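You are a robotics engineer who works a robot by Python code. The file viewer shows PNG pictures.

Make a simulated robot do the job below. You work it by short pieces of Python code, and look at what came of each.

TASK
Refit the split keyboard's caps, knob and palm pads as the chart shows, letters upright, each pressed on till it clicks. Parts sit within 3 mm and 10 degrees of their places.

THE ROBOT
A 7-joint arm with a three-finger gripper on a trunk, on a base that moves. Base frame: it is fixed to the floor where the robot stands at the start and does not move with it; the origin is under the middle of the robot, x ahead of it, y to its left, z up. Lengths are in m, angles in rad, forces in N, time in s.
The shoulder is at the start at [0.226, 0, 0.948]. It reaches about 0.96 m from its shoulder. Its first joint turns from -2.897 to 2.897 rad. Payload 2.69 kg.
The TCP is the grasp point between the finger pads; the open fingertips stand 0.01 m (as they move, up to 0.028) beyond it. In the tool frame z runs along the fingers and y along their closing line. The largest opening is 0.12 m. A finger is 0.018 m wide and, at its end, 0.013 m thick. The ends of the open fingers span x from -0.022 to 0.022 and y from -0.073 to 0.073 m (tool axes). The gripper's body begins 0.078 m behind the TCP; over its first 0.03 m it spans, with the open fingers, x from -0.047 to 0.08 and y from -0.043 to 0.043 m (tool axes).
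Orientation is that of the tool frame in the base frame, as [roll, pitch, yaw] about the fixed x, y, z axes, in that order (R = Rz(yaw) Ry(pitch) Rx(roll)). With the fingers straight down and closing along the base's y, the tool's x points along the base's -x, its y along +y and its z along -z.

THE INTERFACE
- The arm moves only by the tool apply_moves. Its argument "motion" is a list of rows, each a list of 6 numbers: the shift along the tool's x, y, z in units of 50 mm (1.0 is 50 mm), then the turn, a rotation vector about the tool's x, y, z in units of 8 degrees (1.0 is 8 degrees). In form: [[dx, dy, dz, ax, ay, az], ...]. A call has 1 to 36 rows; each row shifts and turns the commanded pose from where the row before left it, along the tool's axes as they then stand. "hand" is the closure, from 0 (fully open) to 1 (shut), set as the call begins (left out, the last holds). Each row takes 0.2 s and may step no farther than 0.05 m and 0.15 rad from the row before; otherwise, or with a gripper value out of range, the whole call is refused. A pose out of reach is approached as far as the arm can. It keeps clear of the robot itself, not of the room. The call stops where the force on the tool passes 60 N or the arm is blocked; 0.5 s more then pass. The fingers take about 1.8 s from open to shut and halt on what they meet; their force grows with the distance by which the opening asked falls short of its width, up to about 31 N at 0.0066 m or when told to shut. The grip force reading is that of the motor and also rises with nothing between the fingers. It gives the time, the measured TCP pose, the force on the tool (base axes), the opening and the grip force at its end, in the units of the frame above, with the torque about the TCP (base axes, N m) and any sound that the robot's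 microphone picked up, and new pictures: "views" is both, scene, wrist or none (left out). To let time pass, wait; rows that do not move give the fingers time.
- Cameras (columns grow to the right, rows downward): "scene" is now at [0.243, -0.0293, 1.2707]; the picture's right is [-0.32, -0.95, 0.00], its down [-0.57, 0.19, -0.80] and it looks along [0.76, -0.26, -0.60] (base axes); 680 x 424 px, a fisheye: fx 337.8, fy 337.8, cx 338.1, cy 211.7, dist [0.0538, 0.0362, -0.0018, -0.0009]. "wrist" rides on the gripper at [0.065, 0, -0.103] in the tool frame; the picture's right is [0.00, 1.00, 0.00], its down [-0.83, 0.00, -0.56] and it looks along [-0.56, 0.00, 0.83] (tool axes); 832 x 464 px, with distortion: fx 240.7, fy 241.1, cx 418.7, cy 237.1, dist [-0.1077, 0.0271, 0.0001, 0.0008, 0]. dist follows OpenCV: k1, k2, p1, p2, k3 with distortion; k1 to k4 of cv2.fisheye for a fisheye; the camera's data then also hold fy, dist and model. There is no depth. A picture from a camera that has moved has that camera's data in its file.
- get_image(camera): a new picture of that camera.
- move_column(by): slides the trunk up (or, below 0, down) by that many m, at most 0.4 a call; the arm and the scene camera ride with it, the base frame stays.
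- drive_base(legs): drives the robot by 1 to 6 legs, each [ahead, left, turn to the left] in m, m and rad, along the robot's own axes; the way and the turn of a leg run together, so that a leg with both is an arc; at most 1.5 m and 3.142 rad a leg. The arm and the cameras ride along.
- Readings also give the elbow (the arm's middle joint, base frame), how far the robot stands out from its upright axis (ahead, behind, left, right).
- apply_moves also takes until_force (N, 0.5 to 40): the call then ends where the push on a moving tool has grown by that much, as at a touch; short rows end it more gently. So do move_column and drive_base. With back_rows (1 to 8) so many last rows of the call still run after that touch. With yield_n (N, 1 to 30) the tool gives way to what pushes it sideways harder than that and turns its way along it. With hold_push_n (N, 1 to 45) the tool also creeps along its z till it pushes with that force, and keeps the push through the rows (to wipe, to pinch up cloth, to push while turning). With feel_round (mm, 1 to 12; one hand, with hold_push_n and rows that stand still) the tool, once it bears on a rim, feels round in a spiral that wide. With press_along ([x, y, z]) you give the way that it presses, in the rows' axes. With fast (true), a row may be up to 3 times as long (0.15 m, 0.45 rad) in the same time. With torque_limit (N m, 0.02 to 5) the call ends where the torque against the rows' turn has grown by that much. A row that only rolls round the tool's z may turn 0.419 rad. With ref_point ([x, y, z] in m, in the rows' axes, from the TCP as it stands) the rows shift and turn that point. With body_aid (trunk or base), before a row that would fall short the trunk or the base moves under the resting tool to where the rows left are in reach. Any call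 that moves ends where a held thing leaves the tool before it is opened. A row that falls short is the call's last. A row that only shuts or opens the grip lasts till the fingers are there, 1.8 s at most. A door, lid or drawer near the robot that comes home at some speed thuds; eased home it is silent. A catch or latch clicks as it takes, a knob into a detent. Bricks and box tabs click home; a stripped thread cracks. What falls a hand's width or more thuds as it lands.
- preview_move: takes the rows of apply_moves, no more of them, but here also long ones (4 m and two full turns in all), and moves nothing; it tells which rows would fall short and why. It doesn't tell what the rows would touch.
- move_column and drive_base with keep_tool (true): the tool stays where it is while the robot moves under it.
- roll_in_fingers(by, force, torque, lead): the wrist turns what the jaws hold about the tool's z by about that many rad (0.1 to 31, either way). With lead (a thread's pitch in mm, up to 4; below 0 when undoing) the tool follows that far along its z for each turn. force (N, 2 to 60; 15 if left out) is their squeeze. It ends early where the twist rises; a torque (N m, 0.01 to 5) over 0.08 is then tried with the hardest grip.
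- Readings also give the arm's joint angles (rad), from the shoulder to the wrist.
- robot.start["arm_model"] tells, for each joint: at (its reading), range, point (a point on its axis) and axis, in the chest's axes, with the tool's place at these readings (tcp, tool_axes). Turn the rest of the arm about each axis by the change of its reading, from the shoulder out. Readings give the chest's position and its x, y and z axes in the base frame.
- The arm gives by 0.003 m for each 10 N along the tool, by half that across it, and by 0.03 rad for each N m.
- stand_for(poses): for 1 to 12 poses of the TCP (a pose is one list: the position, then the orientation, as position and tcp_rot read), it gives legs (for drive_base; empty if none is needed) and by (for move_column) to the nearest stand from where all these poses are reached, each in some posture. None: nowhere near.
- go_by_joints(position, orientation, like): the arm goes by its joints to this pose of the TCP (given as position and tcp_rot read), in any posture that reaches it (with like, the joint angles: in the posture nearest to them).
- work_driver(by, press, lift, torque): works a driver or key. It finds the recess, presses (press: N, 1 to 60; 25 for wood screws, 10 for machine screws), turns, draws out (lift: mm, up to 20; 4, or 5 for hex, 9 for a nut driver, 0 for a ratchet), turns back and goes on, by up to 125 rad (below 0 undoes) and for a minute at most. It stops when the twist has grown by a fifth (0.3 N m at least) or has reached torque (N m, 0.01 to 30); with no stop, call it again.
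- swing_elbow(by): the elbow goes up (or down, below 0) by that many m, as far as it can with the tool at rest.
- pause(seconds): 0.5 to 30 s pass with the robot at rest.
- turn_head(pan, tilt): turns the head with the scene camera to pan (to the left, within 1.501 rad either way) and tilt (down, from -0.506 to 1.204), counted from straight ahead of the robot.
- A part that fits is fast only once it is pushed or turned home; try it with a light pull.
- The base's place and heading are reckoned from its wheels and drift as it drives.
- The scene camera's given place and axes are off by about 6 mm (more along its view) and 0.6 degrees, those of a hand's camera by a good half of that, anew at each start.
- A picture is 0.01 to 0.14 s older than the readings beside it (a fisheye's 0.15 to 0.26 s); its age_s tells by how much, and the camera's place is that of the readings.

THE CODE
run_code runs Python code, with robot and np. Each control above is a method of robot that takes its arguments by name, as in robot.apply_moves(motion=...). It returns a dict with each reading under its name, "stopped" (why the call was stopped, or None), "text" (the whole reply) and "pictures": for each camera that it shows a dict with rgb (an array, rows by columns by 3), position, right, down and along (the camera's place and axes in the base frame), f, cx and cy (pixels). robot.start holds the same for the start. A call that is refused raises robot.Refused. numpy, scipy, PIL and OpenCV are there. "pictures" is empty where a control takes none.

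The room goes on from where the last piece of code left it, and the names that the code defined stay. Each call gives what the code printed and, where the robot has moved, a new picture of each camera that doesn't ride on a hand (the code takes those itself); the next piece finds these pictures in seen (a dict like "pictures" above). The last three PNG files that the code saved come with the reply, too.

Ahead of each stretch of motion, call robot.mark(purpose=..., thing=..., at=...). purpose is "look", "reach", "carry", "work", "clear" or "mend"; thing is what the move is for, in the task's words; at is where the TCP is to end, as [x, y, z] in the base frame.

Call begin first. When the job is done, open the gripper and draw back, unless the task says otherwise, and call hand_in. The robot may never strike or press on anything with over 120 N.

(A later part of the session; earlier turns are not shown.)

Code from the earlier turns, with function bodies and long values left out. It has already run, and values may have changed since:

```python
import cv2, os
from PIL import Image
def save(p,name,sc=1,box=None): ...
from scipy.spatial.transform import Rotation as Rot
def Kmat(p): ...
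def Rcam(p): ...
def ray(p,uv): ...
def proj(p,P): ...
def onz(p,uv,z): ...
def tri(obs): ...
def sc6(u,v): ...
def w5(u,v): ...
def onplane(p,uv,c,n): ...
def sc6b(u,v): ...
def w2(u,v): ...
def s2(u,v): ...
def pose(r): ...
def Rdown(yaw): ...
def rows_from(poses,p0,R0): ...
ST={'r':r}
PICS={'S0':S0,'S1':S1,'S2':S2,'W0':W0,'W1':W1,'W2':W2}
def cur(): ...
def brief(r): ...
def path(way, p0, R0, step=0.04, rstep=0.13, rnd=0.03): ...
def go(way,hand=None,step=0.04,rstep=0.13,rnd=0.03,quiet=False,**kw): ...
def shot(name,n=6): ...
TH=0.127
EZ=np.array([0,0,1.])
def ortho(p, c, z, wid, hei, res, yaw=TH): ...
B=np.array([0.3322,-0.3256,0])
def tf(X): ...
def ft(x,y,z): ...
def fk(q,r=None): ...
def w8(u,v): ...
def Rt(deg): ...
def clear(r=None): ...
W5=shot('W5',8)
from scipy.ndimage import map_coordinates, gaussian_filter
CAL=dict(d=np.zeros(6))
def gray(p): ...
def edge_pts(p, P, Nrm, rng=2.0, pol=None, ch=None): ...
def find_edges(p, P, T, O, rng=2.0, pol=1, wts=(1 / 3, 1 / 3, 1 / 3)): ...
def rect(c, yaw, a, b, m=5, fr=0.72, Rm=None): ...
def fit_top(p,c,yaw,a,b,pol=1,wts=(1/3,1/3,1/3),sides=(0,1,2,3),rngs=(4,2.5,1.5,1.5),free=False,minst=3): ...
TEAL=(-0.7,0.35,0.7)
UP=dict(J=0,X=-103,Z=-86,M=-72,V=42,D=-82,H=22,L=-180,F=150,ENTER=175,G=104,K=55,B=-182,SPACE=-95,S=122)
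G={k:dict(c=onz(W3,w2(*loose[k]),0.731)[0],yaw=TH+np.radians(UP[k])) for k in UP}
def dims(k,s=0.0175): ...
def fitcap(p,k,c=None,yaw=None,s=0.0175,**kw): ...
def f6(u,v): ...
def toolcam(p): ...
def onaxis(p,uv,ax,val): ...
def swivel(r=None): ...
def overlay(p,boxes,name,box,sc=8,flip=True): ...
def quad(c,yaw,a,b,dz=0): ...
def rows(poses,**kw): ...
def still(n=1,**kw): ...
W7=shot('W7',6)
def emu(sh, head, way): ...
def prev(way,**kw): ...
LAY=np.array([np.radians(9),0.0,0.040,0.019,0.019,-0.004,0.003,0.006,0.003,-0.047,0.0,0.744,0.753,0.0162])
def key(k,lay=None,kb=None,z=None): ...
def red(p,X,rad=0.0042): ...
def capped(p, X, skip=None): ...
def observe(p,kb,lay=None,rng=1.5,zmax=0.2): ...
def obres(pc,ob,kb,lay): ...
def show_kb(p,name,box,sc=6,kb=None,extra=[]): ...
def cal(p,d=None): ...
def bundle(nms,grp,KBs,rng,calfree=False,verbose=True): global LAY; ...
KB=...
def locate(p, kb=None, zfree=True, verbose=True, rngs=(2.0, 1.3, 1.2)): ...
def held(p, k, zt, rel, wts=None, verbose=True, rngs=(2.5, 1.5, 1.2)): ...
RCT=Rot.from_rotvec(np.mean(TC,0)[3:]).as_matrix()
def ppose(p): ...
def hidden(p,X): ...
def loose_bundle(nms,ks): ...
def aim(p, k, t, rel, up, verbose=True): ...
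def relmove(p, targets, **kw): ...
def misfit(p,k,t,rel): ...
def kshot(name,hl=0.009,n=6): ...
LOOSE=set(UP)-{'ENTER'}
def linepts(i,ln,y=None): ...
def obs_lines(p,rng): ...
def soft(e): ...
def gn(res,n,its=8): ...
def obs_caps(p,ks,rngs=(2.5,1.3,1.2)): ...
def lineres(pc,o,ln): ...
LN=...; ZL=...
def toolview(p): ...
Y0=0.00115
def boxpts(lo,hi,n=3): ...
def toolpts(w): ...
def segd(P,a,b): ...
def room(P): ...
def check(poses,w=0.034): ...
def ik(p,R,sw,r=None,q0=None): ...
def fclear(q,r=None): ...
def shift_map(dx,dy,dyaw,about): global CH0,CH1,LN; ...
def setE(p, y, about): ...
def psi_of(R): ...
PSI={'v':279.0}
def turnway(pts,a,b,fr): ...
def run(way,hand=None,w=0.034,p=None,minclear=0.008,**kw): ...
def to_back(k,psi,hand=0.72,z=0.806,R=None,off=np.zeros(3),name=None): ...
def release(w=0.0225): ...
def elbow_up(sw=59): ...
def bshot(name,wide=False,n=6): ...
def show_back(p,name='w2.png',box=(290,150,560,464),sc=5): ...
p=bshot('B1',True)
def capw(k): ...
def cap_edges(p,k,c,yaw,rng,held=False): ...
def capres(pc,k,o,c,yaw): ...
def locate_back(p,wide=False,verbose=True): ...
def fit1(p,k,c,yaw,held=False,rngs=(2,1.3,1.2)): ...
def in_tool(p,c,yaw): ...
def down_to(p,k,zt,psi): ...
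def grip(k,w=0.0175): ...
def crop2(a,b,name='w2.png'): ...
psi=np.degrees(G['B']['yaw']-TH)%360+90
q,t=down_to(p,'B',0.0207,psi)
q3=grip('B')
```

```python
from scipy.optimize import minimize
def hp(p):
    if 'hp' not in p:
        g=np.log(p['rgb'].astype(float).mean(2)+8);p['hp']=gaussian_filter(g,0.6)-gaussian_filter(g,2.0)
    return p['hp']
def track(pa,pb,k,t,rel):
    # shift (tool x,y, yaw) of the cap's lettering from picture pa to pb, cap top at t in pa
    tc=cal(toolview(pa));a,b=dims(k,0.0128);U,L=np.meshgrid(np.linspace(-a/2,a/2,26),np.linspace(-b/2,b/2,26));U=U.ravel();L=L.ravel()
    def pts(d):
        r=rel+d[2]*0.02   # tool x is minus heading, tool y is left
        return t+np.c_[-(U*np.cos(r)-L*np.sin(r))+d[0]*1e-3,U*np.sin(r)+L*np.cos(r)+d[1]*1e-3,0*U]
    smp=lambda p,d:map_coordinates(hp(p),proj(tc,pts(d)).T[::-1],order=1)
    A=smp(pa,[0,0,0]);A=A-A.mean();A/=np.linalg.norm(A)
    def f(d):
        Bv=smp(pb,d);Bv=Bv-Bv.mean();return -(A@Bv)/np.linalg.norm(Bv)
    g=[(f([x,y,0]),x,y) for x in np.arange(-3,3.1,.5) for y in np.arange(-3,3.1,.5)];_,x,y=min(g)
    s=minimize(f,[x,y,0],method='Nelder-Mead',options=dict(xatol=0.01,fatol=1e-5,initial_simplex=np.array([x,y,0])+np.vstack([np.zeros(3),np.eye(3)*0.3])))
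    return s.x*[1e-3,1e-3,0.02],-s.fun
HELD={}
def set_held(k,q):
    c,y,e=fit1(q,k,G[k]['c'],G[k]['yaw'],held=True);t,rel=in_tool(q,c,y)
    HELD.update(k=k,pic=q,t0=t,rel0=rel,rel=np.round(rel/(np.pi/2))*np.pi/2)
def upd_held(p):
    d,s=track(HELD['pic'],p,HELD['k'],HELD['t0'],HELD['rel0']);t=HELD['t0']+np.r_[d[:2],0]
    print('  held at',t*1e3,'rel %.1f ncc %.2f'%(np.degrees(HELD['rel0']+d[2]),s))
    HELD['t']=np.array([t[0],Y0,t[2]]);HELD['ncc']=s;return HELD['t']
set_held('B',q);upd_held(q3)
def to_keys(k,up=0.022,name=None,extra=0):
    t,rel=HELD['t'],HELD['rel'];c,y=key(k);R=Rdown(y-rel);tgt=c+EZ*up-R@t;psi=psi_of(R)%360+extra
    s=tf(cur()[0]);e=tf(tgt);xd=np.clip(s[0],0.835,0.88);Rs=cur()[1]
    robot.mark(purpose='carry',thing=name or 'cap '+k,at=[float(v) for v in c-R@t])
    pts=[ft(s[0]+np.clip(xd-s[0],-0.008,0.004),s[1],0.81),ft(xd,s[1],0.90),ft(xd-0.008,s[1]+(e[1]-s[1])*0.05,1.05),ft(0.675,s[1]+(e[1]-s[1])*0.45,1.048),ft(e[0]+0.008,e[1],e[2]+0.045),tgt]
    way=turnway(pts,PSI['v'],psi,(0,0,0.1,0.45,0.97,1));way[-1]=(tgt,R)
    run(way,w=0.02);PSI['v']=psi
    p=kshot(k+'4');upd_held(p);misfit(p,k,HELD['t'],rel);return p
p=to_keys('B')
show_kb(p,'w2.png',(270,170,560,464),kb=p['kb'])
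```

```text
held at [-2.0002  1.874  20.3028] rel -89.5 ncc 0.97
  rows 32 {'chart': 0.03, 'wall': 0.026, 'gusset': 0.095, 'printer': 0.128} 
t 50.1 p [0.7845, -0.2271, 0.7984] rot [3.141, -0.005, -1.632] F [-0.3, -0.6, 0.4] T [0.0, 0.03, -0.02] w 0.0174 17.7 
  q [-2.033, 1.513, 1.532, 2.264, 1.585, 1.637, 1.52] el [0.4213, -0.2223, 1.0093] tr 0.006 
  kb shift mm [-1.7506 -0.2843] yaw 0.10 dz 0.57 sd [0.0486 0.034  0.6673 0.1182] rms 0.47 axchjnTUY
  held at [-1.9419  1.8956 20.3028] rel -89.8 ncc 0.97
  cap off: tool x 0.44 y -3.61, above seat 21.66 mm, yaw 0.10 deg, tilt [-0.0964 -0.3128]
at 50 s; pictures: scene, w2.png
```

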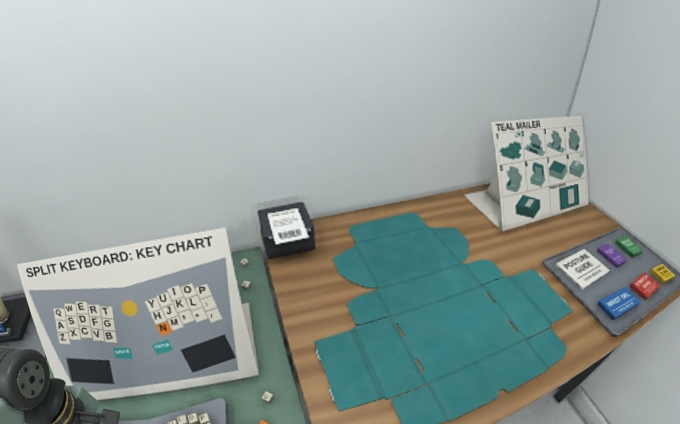

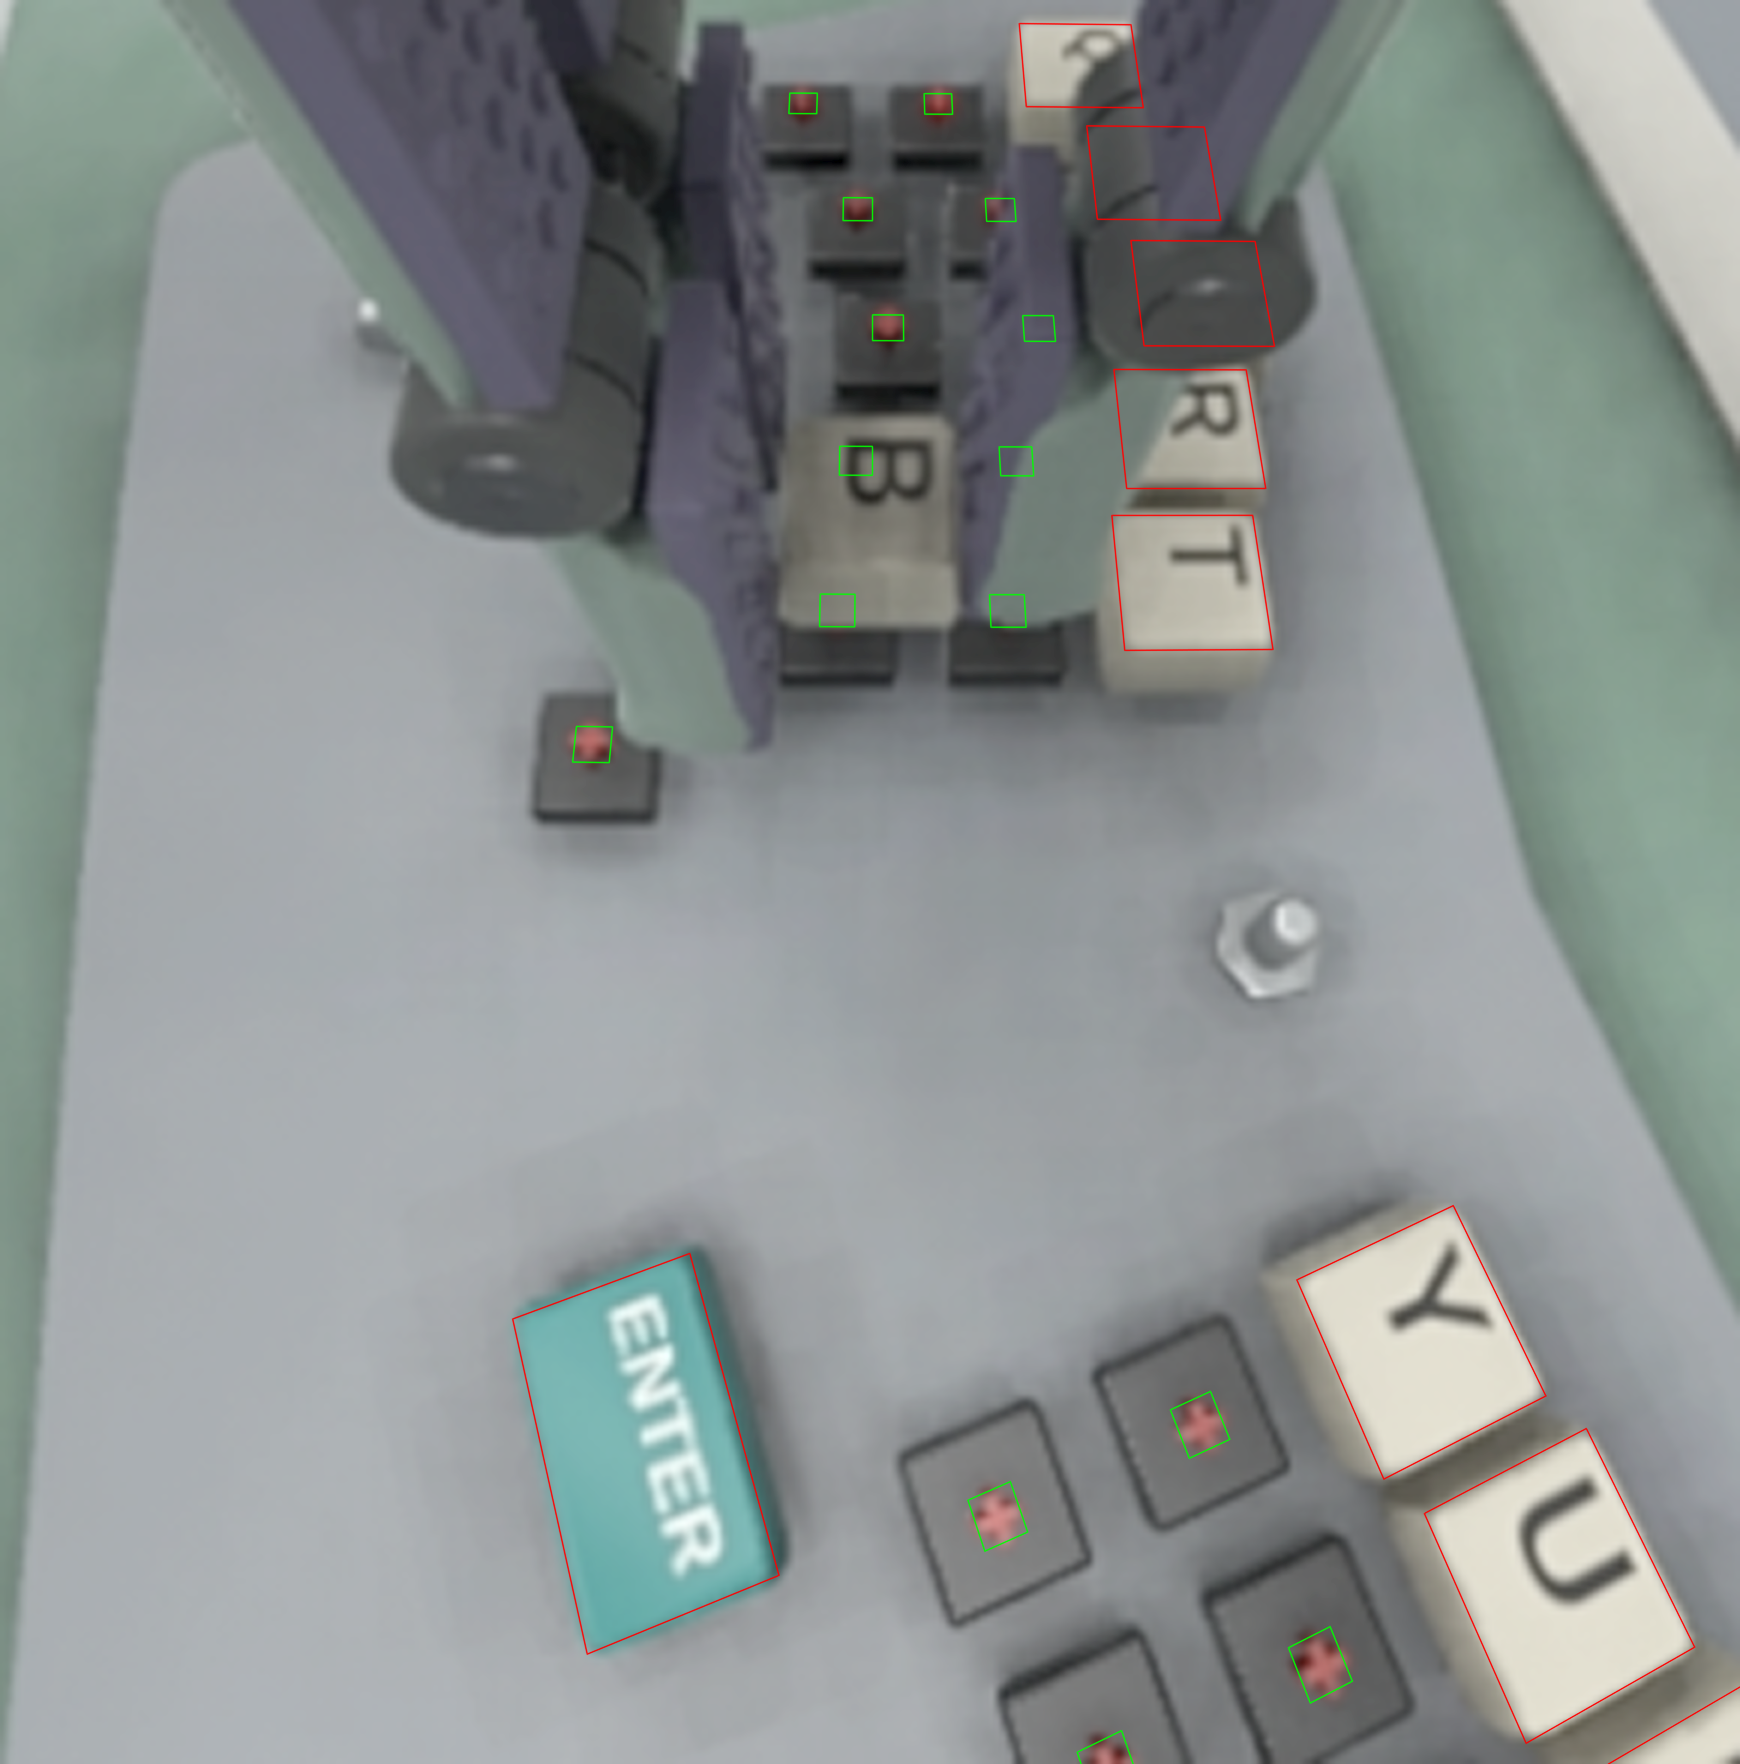

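```python
def approach(p,k,up,name):
    t,rel=HELD['t'],HELD['rel'];a=aim(p,k,t,rel,up);p0,R0=ppose(p)
    mid=np.r_[a[0][:2],a[0][2]+(p0[2]-a[0][2])*0.4]
    r=relmove(p,[(mid,a[1]),a]);print('  F',r['contact_force'])
    q=kshot(name);upd_held(q);q['e']=misfit(q,k,HELD['t'],rel);return q
p=approach(p,'B',0.0055,'B5')
```

```text
F [0.6, -0.5, 0.4]
  kb shift mm [-2.4943 -0.4987] yaw -0.04 dz 1.27 sd [0.0437 0.0333 0.5624 0.0959] rms 0.51 azxchnTUY
  held at [-1.9524  1.8934 20.3028] rel -89.8 ncc 0.97
  cap off: tool x -1.33 y 0.65, above seat 6.33 mm, yaw 0.15 deg, tilt [-0.0006  0.0862]
at 51 s; pictures: scene
```

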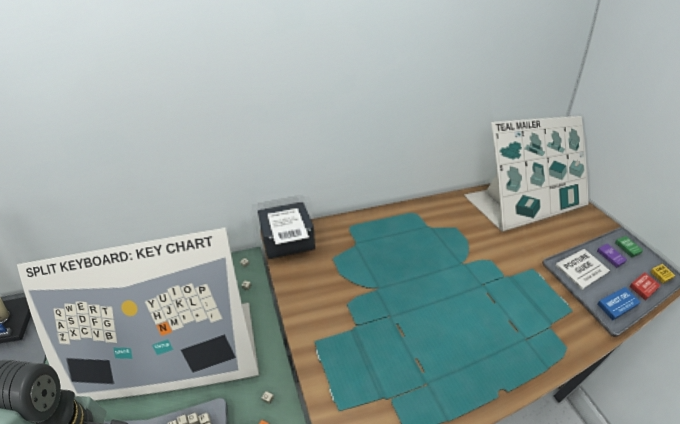

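```python
def trim(p,k,up,name,gain=1.0):
    t,rel=HELD['t'],HELD['rel'];a=aim(p,k,t,rel,up);p0,R0=ppose(p)
    tgt=np.r_[p0[:2]+(a[0][:2]-p0[:2])*gain,a[0][2]]
    r=relmove(p,[(tgt,R0)]);print('  cmd',R0.T@(tgt-p0)*1e3,'F',r['contact_force'],r['joint angles'])
    q=kshot(name);upd_held(q);q['e']=misfit(q,k,HELD['t'],rel);return q
p=trim(p,'B',0.0045,'B6')
```

```text
cmd [ 1.3042 -0.641   1.8207] F [-0.8, 0.6, 0.2] [-2.047, 1.497, 1.576, 2.272, 1.634, 1.613, 1.524]
  kb shift mm [-1.5731  0.1814] yaw -0.03 dz -0.18 sd [0.0447 0.0347 0.5698 0.1033] rms 0.60 azxchnTUY
  held at [-1.9526  1.8932 20.3028] rel -89.9 ncc 0.97
  cap off: tool x 0.13 y -0.40, above seat 4.77 mm, yaw 0.12 deg, tilt [0.0227 0.162 ]
at 51 s; pictures: scene
```

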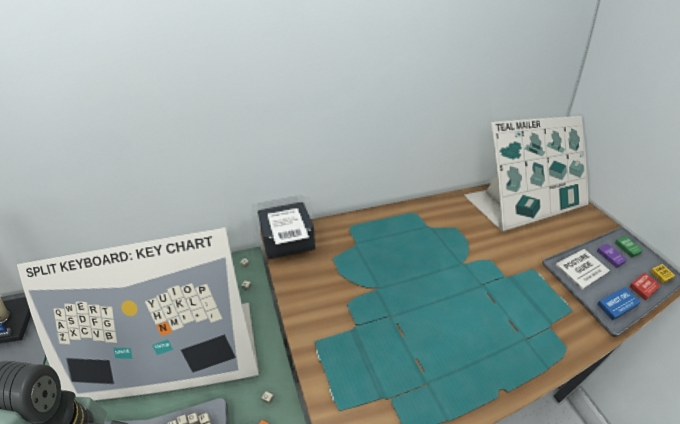

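```python
def heard(r): return [l for l in r['text'].split('\n') if l.startswith(('heard','stopped','mean'))]
def push_home(p,k,force=11.0,name=None):
    e=p['e'];h=-e[2];n=int(np.ceil((h+4.5)/1.5));rw=[[0,0,0.03,0,0,0] for i in range(n)]
    rw[0][0]=float(-e[0]*0.7/50);rw[0][1]=float(-e[1]*0.7/50)
    robot.mark(purpose='work',thing=name or 'cap '+k,at=[float(v) for v in cur()[0]-EZ*h*1e-3])
    r=robot.apply_moves(motion=rw,until_force=force);ST['r']=r;print('  F',r['contact_force'],heard(r))
    q=kshot(k+'7');upd_held(q);q['e']=misfit(q,k,HELD['t'],HELD['rel']);return q,any('snap' in l for l in heard(r))
p,ok=push_home(p,'B')
```

```text
F [0.1, 0.8, -0.5] ['heard: snap', "stopped in row 7: the force on the tool changed by as much as was asked; the commanded pose now lies on the row's line, as far along as the tool got"]
  kb shift mm [-2.2766 -0.2647] yaw 0.02 dz 1.12 sd [0.0408 0.0306 0.5383 0.0825] rms 0.51 azxcvhnTUY
  held at [-1.9894  1.8819 20.3028] rel -90.2 ncc 0.97
  cap off: tool x -1.07 y -0.01, above seat -1.71 mm, yaw 0.16 deg, tilt [0.14   0.2605]
at 54 s; pictures: scene
```

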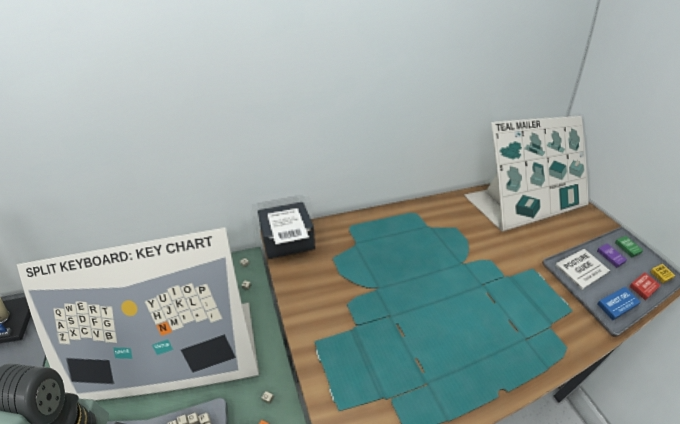

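```python
def pull(k):
    r=robot.apply_moves(motion=[[0,0,-0.022,0,0,0],[0]*6,[0]*6]);ST['r']=r;print('  pull',heard(r))
    q=kshot(k+'8');upd_held(q);q['e']=misfit(q,k,HELD['t'],HELD['rel']);return q
p=pull('B')
def tool_overlay(p,t,k,rel):
    tc=toolview(p);out=[]
    for s,dz,col in((0.0161,0,(255,0,0)),(0.0175,0.011,(255,255,0))):
        a,b=dims(k,s)
        if abs(np.sin(rel))>0.5: a,b=b,a
        out.append((np.array([t+[i*a/2,j*b/2,dz] for i,j in((1,1),(1,-1),(-1,-1),(-1,1))]),col))
    overlay(tc,out,'t.png',(390,225,440,290),12);return np.array(Image.open('t.png'))
Image.fromarray(np.hstack([tool_overlay(PICS['B2'],HELD['t0'],'B',0),tool_overlay(p,HELD['t'],'B',0),tool_overlay(p,np.array([-0.00092,Y0,0.0186]),'B',0)])).save('w2.png')
```

```text
pull ['mean force: [0.65, 2.46, 0.12]', 'heard: pop']
  kb shift mm [-3.0255 -1.5173] yaw 0.11 dz 0.23 sd [0.0403 0.0305 0.5298 0.0805] rms 0.53 azxcvhnTUY
  held at [-2.001   1.8754 20.3028] rel -90.2 ncc 0.97
  cap off: tool x -0.57 y 0.10, above seat -1.68 mm, yaw -0.33 deg, tilt [0.1305 0.4594]
at 54 s; pictures: scene, t.png, w2.png
```

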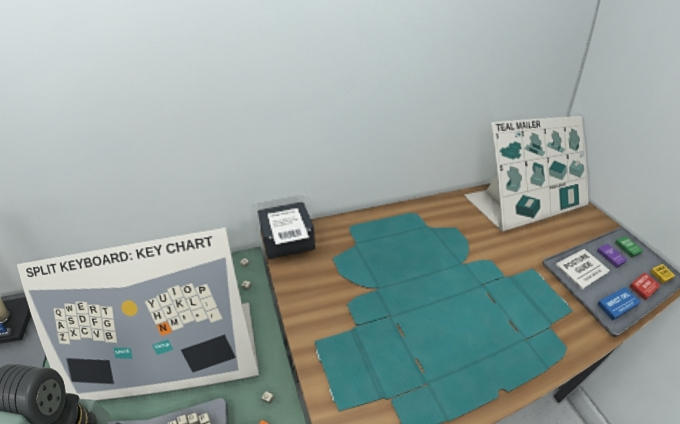

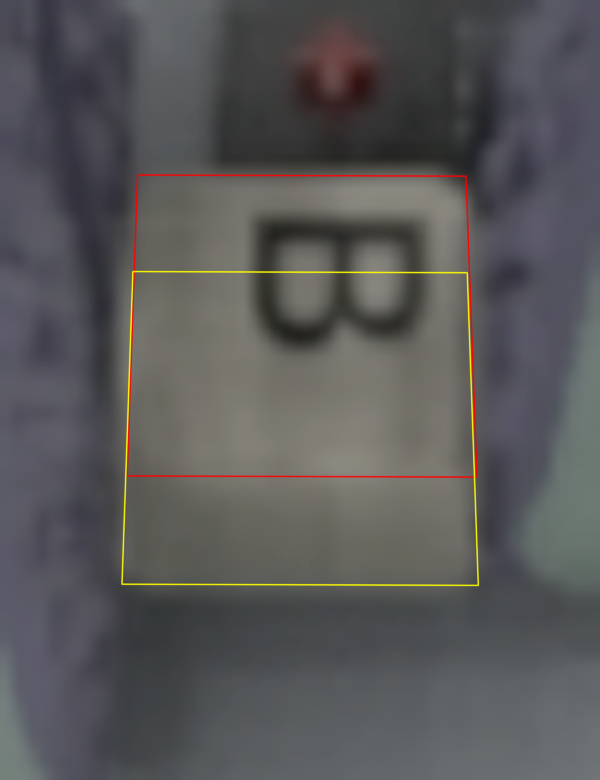

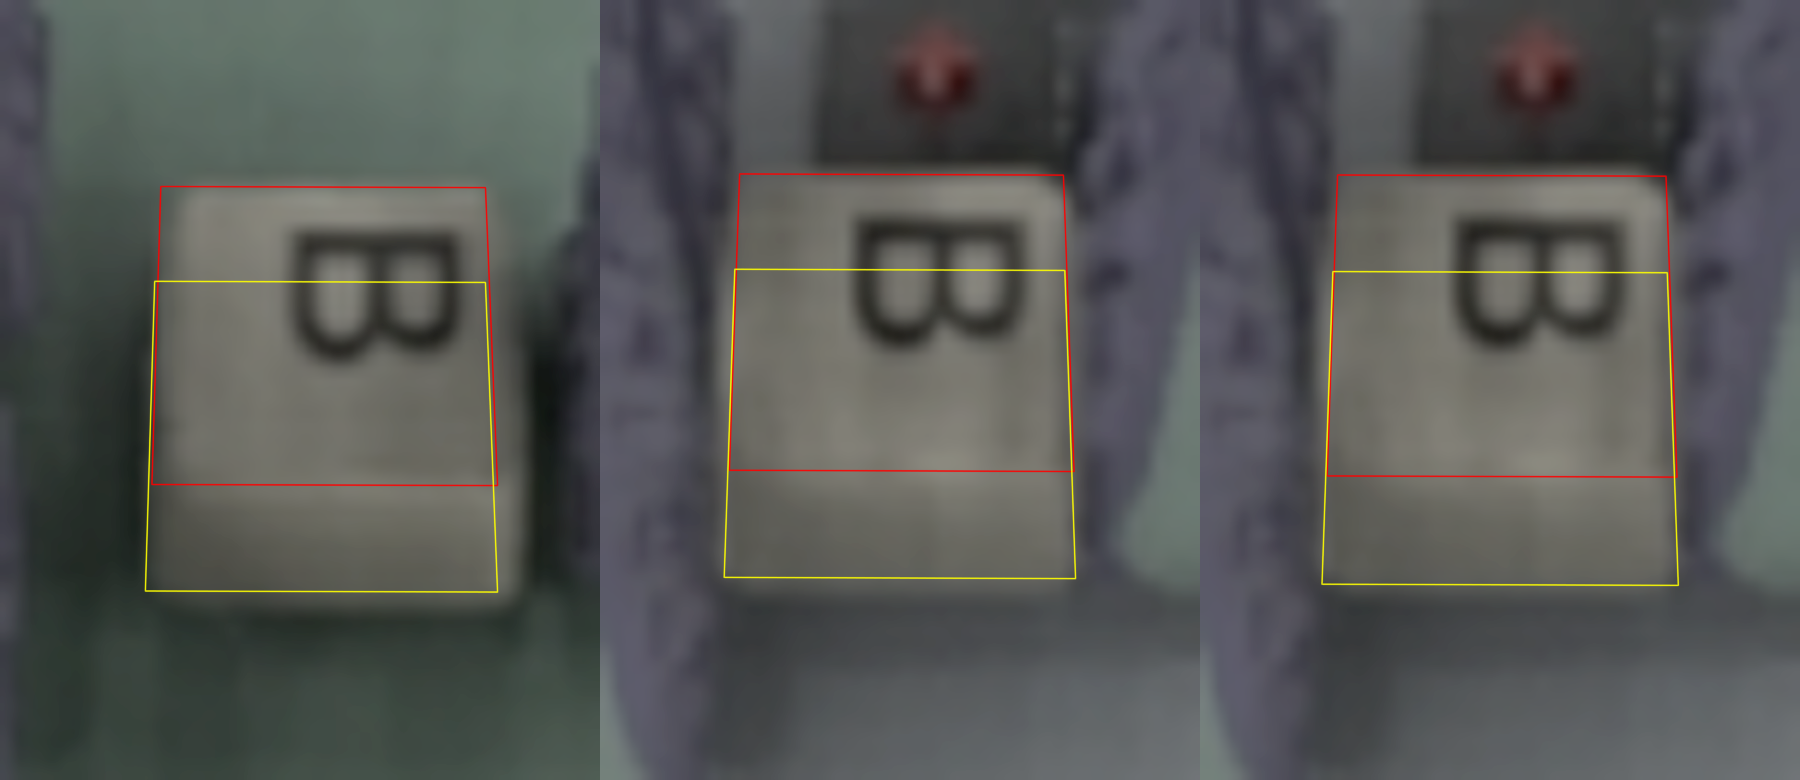

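```python
def track(pa,pb,k,t,rel,fz=False):
    tc=cal(toolview(pa));a,b=dims(k,0.0128);U,L=np.meshgrid(np.linspace(-a/2,a/2,40),np.linspace(-b/2,b/2,40));U=U.ravel();L=L.ravel()
    v=(t-tc['position']);v=v/v[2]
    def pts(d):
        r=rel+d[2]*0.02
        return t+np.c_[-(U*np.cos(r)-L*np.sin(r))+d[0]*1e-3,U*np.sin(r)+L*np.cos(r)+d[1]*1e-3,0*U]+(v*d[3]*1e-3 if len(d)>3 else 0)
    smp=lambda p,d:map_coordinates(hp(p)[180:290,370:470],(proj(tc,pts(d))-[370,180]).T[::-1],order=3)
    A=smp(pa,[0,0,0]);A=A-A.mean();A/=np.linalg.norm(A)
    def f(d):
        Bv=smp(pb,d);Bv=Bv-Bv.mean();return -(A@Bv)/np.linalg.norm(Bv)
    g=[(f([x,y,0]),x,y) for x in np.arange(-3,3.1,.6) for y in np.arange(-3,3.1,.6)];_,x,y=min(g)
    x0=np.array([x,y,0,0] if fz else [x,y,0]);n=len(x0)
    s=minimize(f,x0,method='Nelder-Mead',options=dict(xatol=0.01,fatol=1e-6,initial_simplex=x0+np.vstack([np.zeros(n),np.diag([.3,.3,.3,1.5][:n])])))
    return s.x*[1e-3,1e-3,0.02,1e-3][:n],-s.fun
for n in ('B3','B4','B5','B7'): print(n,track(PICS['B2'],PICS[n],'B',HELD['t0'],HELD['rel0'],True)[0]*1e3)
for n in ('W8','W10','W12','W14'): print(n,track(W7,PICS[n],'ENTER',np.array([0.00047,0.0009,0.020]),np.pi/2,True)[0]*1e3)
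def toolcrop(p,box=(385,215,445,300),sc=10):
    a=p['rgb'][::-1,::-1][box[1]:box[3],box[0]:box[2]].astype(float);a=(a/np.percentile(a,99)).clip(0,1)**0.7*255
    return cv2.resize(a.astype(np.uint8),None,fx=sc,fy=sc,interpolation=cv2.INTER_CUBIC)
Image.fromarray(np.hstack([toolcrop(PICS[n]) for n in('B2','B3','B4')])).save('w2.png')
```

```text
B3 [-0.7242  1.8132 -1.5577 -0.1955]
B4 [-0.6821  1.8307 -2.7712  0.5515]
B5 [-0.6825  1.8283 -3.6938  0.2419]
B7 [ -0.7311   1.8176 -11.8845   0.3314]
W8 [ -0.4049   0.5234 -15.4277  -1.2155]
W10 [ -0.3386   0.5058 -16.6184  -0.1294]
W12 [ -0.3051   0.4919 -15.1548  -0.7177]
W14 [ -0.3024   0.4715 -15.8296  -1.2515]
at 54 s; pictures: w2.png
```

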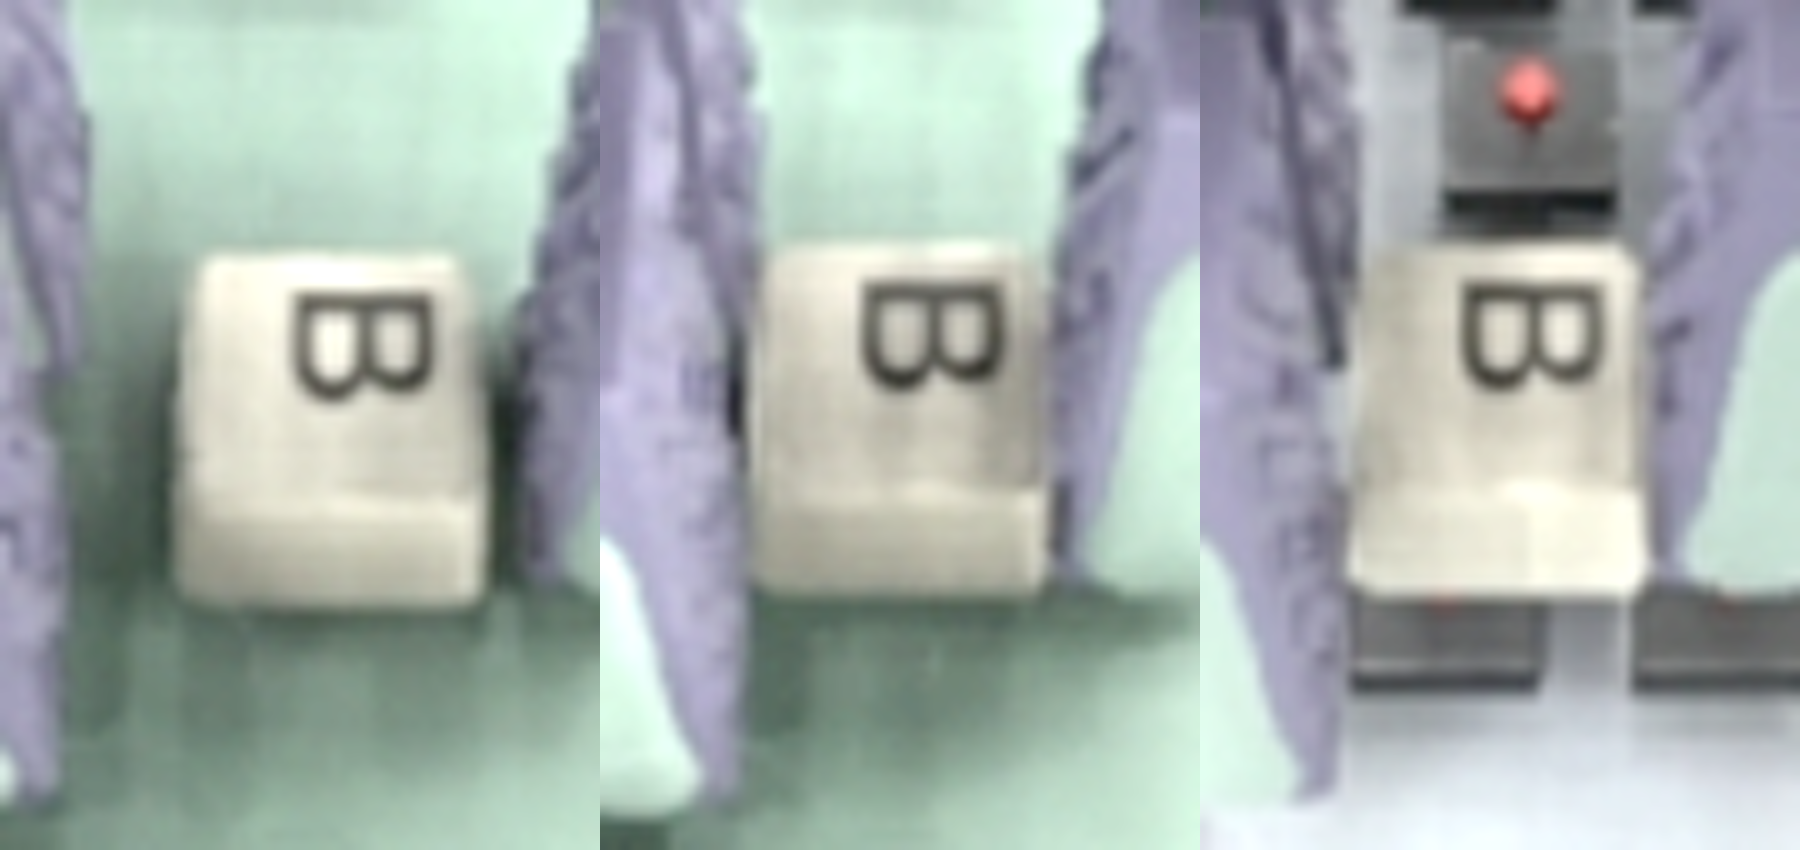

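```python
CAL['k']=np.zeros(3)
_cal0=cal
def cal(p,d=None,kk=None):
    q=_cal0(p,d);kk=CAL['k'] if kk is None else kk
    if p['model']=='radial': q['f']=p['f']*(1+kk[0]);q['fy']=p['fy']*(1+kk[0]+kk[2]);q['dist']=p['dist']+np.array([kk[1],0,0,0,0])
    return q
def global_fit(kn,bn,grpB,intr=True,its=4):
    global KB,LAY,ZL,LN
    ks=sorted(k for k in UP if k!='ENTER');ko=[];bo=[]
    for n in kn:
        p=PICS[n];p['E']=np.zeros(6);lay=LAY.copy();lay[11:13]+=p['dz'];ko.append(observe(p,p['kb'],lay,1.2))
    for n in bn:
        p=PICS[n];F={k:cap_edges(p,k,Gof(k,grpB[n])[0],Gof(k,grpB[n])[1],1.3) for k in p['loose']};bo.append(({k:o for k,o in F.items() if o},obs_lines_g(p,grpB[n])))
    x0=np.r_[CAL['d'],CAL['k'],KB,LAY[11:14],ZL,LN.ravel(),GT,np.concatenate([[*G[k]['c'][:2],G[k]['yaw']] for k in ks]),np.zeros(6*(len(kn)+len(bn)))];m=25+3*len(ks)
    def blocks(x,only=None):
        d=x[:6];kk=x[6:9];lay=LAY.copy();lay[11:14]=x[12:15];C=x[25:m].reshape(-1,3);E=x[m:].reshape(-1,6);out=[]
        for j,n in enumerate(kn+bn):
            if only is not None and j!=only: out.append(None);continue
            pc=cal(PICS[n],d+E[j],kk);o=[E[j,:3]/0.0008,E[j,3:]/0.0012]
            if j<len(kn): o.append(soft(obres(pc,ko[j],x[9:12],lay)))
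            else:
                if grpB[n]==0: pc=movecam(pc,x[22:25])
                F,OL=bo[j-len(kn)];o+=lineres(pc,OL,x[16:22].reshape(2,3))+[capres(pc,k,F[k],np.r_[C[i,:2],x[15]],C[i,2]) for i,k in enumerate(ks) if k in F]
            out.append(np.concatenate(o))
        return out
    pri=np.r_[[.004]*3,[.007]*3,np.array([.003,.003,.001])*(1 if intr else 1e-3),[1]*(m-9)];ref=x0[:m].copy();ref[:9]=0
    x=x0.copy()
    for it in range(its):
        b0=blocks(x);r0=np.concatenate(b0+[(x[:m]-ref)/pri]);Jm=np.zeros((len(r0),len(x)));ix=np.r_[0,np.cumsum([len(b) for b in b0])]
        for i in range(len(x)):
            x1=x.copy();x1[i]+=1e-6
            if i<m: Jm[:,i]=(np.concatenate(blocks(x1)+[(x1[:m]-ref)/pri])-r0)/1e-6
            else: j=(i-m)//6;Jm[ix[j]:ix[j+1],i]=(blocks(x1,j)[j]-b0[j])/1e-6
        dx=np.linalg.lstsq(Jm,-r0,rcond=None)[0];x+=dx*(1 if it<2 else .9)
    sd=np.sqrt(np.diag(np.linalg.inv(Jm.T@Jm)))
    print('rms %.3f'%np.sqrt(np.mean(r0**2)),'last step',np.abs(dx).max()*1e3,'\nd',x[:6]*1e3,'sd',sd[:6]*1e3,'\nk',x[6:9]*1e3,sd[6:9]*1e3,'\nz stem,top,size,ZL',x[12:16]*1e3,sd[12:16]*1e3,'GT',x[22:25]*1e3)
    print('E',dict(zip(kn+bn,np.round(x[m:].reshape(-1,6)*1e3,1).tolist())))
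    return x,ks,m
ABOUT=ft(0.477,0,0);d_=ft(0.0016,-0.0019,0)-B;GT=np.array([d_[0],d_[1],np.radians(-0.23)])
def movecam(pc,g):
    Rz=Rot.from_euler('z',g[2]).as_matrix();q=dict(pc);q['position']=Rz@(pc['position']-ABOUT)+ABOUT+np.r_[g[:2],0]
    for k in('right','down','along'): q[k]=Rz@pc[k]
    return q
def Gof(k,g):
    if g==1: return G[k]['c'],G[k]['yaw']
    Rz=Rot.from_euler('z',GT[2]).as_matrix();return Rz.T@(G[k]['c']-ABOUT-np.r_[GT[:2],0])+ABOUT,G[k]['yaw']-GT[2]
def obs_lines_g(p,g):
    if g==1: return obs_lines(p,2.0)
    q=movecam(p,GT);q['g']=gray(p);return obs_lines(q,2.0)
for n in ['W3','W4','W5','W6','W7','W8','B1','B2']: PICS[n]['loose']=set(UP)-{'ENTER'}
PICS['B3']['loose']=set(UP)-{'ENTER','B'}
kn=['W10','W11','W12','W13','W14','B4','B5','B6','B7'];bn=['W3','W4','W5','W6','W7','W8','B1','B2','B3'];grpB={n:int(n[0]=='B') for n in bn}
xg,ks,m=global_fit(kn,bn,grpB)
```

```text
rms 0.723 last step 3.2139707504949544 
d [ 1.3302  3.3029 -3.2728 -6.0274  1.6604 -0.3208] sd [0.3437 2.218  3.2819 0.8923 2.4701 3.4523] 
k [-0.2669 -1.3446 -0.4357] [1.6104 0.5315 0.6099] 
z stem,top,size,ZL [753.496  761.6265  16.0106 737.6893] [3.9611 3.9605 0.0206 3.9685] GT [ 2.0598 -2.0415 -2.0868]
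E {'W10': [0.3, -0.2, 0.6, 0.4, 1.2, -0.8], 'W11': [-0.2, 0.1, -0.8, 0.4, -0.7, 0.7], 'W12': [0.4, 0.3, -0.7, 0.1, -0.0, 0.3], 'W13': [0.2, 0.4, 0.6, -0.2, -0.2, -0.1], 'W14': [-1.1, 0.3, -0.6, 0.4, -1.1, 0.7], 'B4': [0.0, 0.0, 0.3, -0.1, -0.5, 0.5], 'B5': [-0.5, -0.1, 0.9, 0.3, 0.4, -0.8], 'B6': [0.1, 0.1, -0.6, -0.2, 0.5, -0.7], 'B7': [-0.3, -0.2, 0.7, 0.0, 0.2, -0.2], 'W3': [0.3, 0.3, -0.6, 0.2, -0.2, 1.4], 'W4': [-0.4, 0.4, -0.3, -0.4, 0.0, 0.1], 'W5': [0.3, -0.3, -0.1, -0.4, 1.0, -0.3], 'W6': [0.1, -0.3, -0.3, -0.7, 0.5, -1.1], 'W7': [-0.0, 0.2, -1.5, 0.3, -0.9, 0.2], 'W8': [0.3, -0.2, 1.9, -0.4, -0.1, -0.3], 'B1': [1.0, -0.1, 1.2, -0.2, 0.0, -0.0], 'B2': [-0.6, -1.2, -1.7, 1.0, -0.3, 0.2], 'B3': [0.2, 0.6, 0.8, -0.7, 0.4, 0.0]}
at 54 s; pictures: none, as the robot has not moved
```

```python
def adopt(x,ks,m,kn,bn):
    global KB,ZL,LN,GT
    d=x[:6].copy();dz=(RCT@(d[:3]-CAL['d'][:3]))[2];d[:3]-=RCT.T@np.array([0,0,dz])   # keep the height datum
    CAL['d']=d;CAL['k']=x[6:9].copy();KB=x[9:12].copy();LAY[11:14]=x[12:15];LAY[11:13]+=dz;ZL=x[15]+dz;LN=x[16:22].reshape(2,3).copy();LN[:,2]+=dz;GT=x[22:25].copy()
    for i,k in enumerate(ks): G[k]=dict(c=np.r_[x[25+3*i:27+3*i],ZL],yaw=x[27+3*i])
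    for j,n in enumerate(kn+bn): PICS[n]['E']=x[m:].reshape(-1,6)[j]
    print('dz',dz,'ZL',ZL,'top',LAY[12],RCT@d[:3]*1e3)
adopt(xg,ks,m,kn,bn)
for n in bn: print(n,'cap top z in tool %.2f'%((ppose(PICS[n])[0][2]-ZL)*1e3))
for n,k in (('W13','ENTER'),('W14','ENTER'),('W15','ENTER'),('B7','B'),('B8','B')):
    p=PICS[n];locate(p,verbose=False);c,y=key(k,None,p['kb']);print(n,in_tool(p,c+EZ*p['dz'],y)[0]*1e3)
tc=cal(toolview(W5))
for uv,xx in (((375,688),.022),((388,505),.004),((395,432),-.004),((408,285),-.022),((757,555),.009),((738,402),-.009)):
    print(xx,onaxis(tc,f6(*uv),0,xx)*1e3)
p=PICS['B8'];show_kb(p,'w2.png',(290,170,560,464),kb=p['kb'])
```

```text
dz -0.004529624583684404 ZL 0.7331596502917829 top 0.7570969163201452 [-0.9168  1.3372 -0.0269]
W3 cap top z in tool 326.26
W4 cap top z in tool 165.81
W5 cap top z in tool 70.39
W6 cap top z in tool 39.19
W7 cap top z in tool 19.37
W8 cap top z in tool 18.64
B1 cap top z in tool 73.61
B2 cap top z in tool 18.61
B3 cap top z in tool 18.91
W13 [ 0.542   0.1573 19.5024]
W14 [ 0.8094  0.4952 18.6032]
W15 [ 0.814   0.4686 18.7459]
B7 [-0.8442  0.4625 18.2387]
B8 [-1.3592  0.3524 18.2741]
0.022 [[22.     18.1224 25.4747]]
0.004 [[ 4.     18.0685 24.8386]]
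-0.004 [[-4.     17.9121 24.8324]]
-0.022 [[-22.      17.7684  25.2875]]
0.009 [[  9.     -17.4356  24.9843]]
-0.009 [[ -9.     -16.9788  27.3342]]
at 54 s; pictures: w2.png
```

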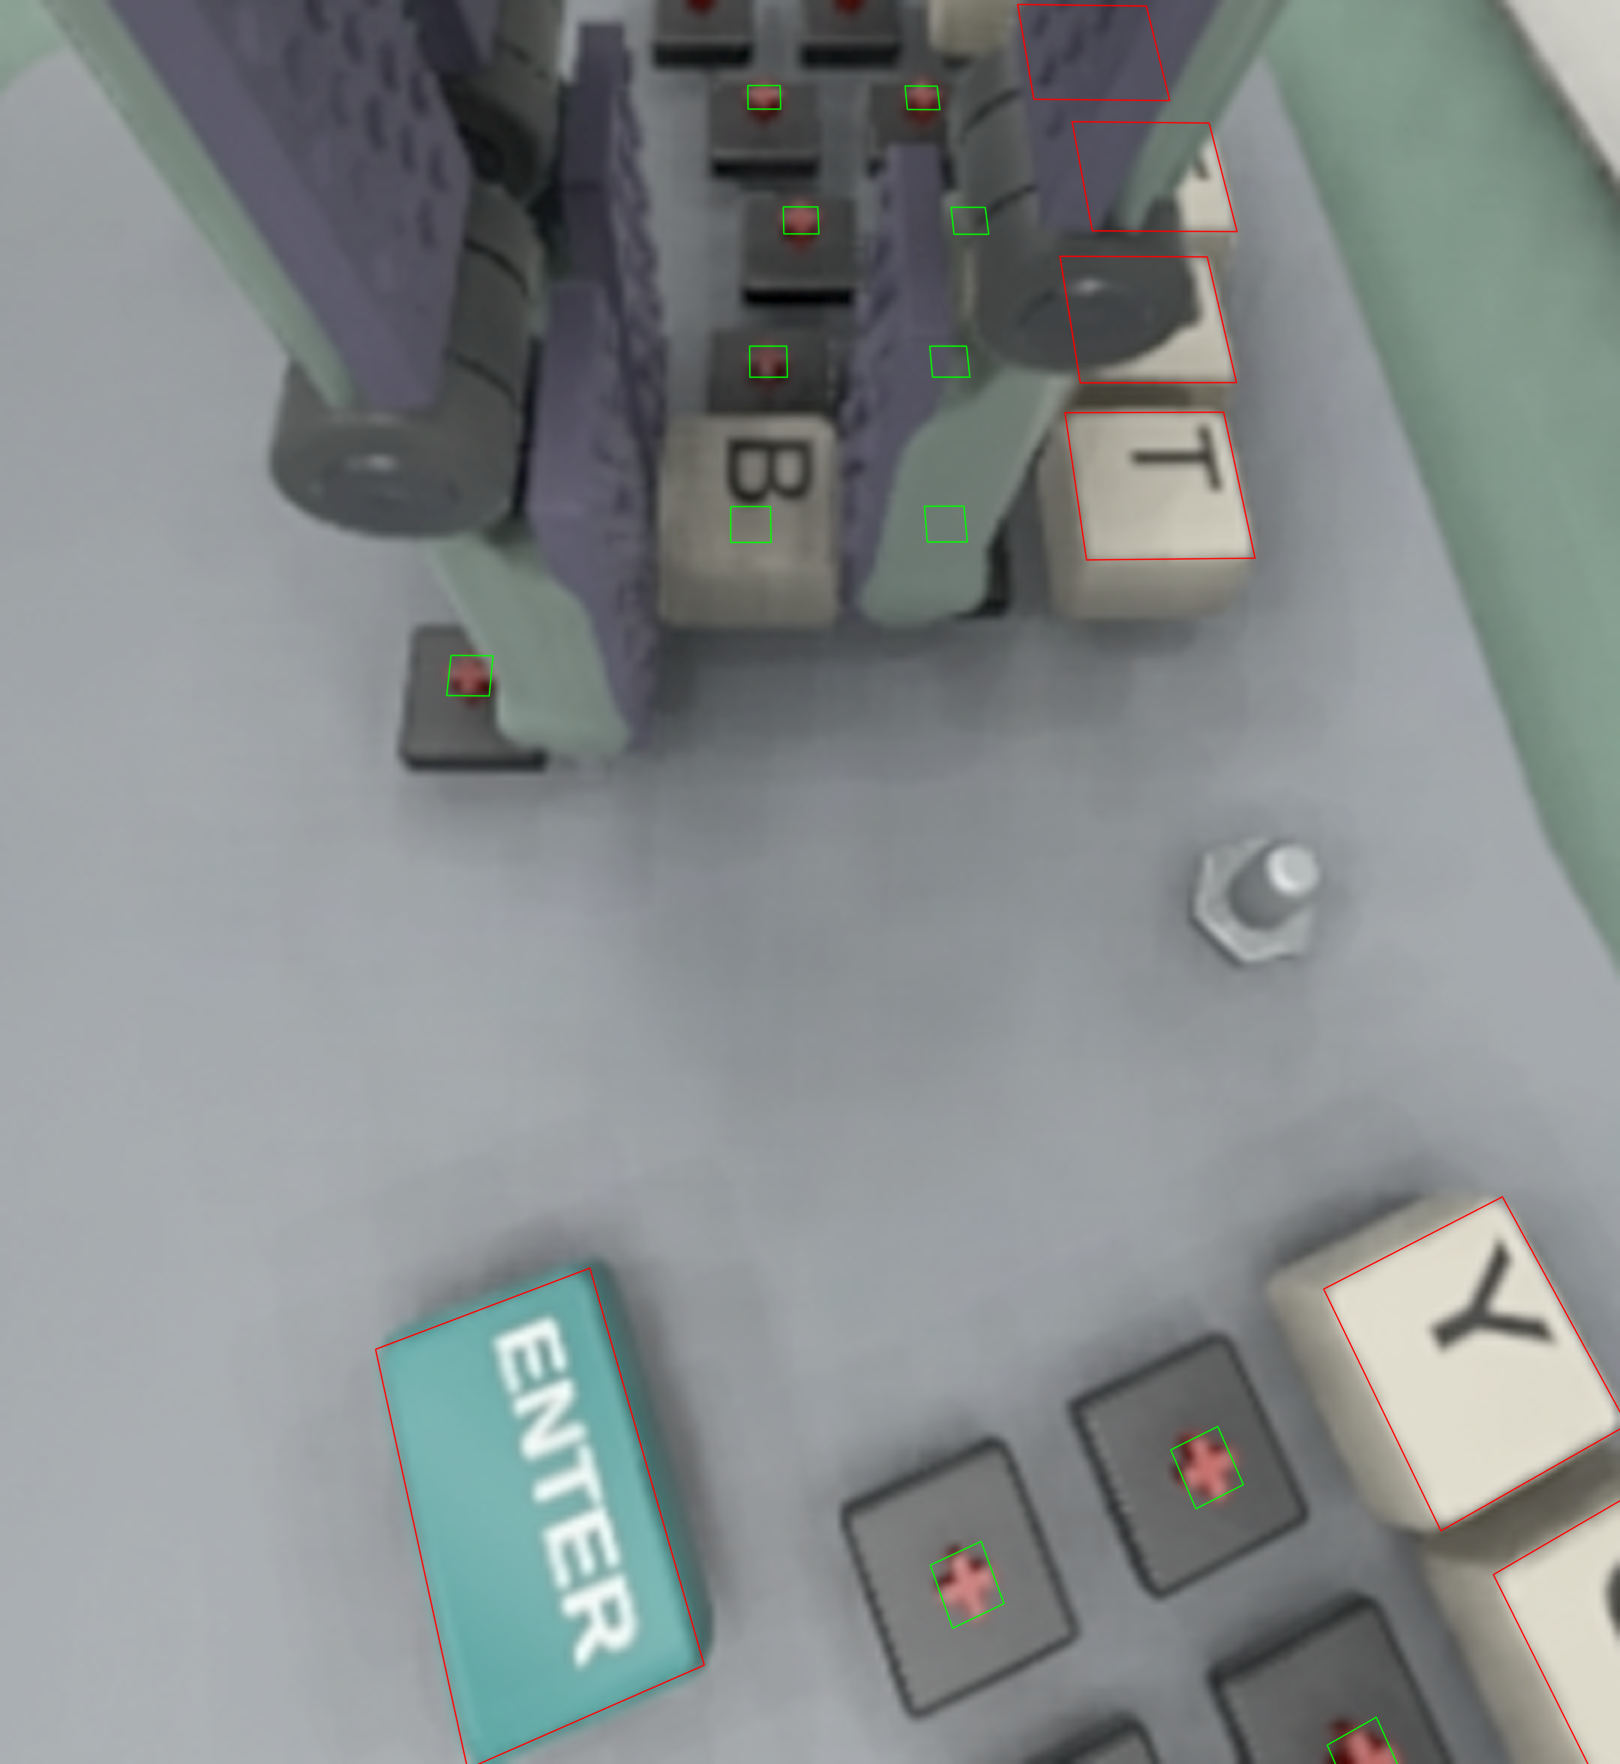

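```python
Y0=0.00045
set_held('B',PICS['B2']);print(HELD['t0']*1e3);upd_held(PICS['B7']);misfit(PICS['B7'],'B',HELD['t'],HELD['rel'])
robot.mark(purpose='mend',thing='cap B',at=[float(v) for v in cur()[0]])
r=robot.apply_moves(motion=[[0,0,-0.06,0,0,0],[0,0,-0.06,0,0,0]]);ST['r']=r;print(r['contact_force'],heard(r))
p=kshot('B9');upd_held(p);p['e']=misfit(p,'B',HELD['t'],HELD['rel'])
```

```text
[-3.4188 -0.7085 18.5973]
  held at [-4.1371  1.0573 18.5973] rel -90.7 ncc 0.94
  cap off: tool x -3.29 y -0.00, above seat -0.34 mm, yaw 0.15 deg, tilt [0.14   0.2605]
[0.1, -0.3, 0.0] []
  kb shift mm [-1.3449 -1.0216] yaw -0.01 dz -1.05 sd [0.0443 0.0316 0.5736 0.0978] rms 0.44 azxchnTUY
  held at [-4.1469  1.0564 18.5973] rel -90.8 ncc 0.95
  cap off: tool x -2.36 y 0.21, above seat 6.46 mm, yaw -0.31 deg, tilt [0.13   0.3265]
at 55 s; pictures: scene
```

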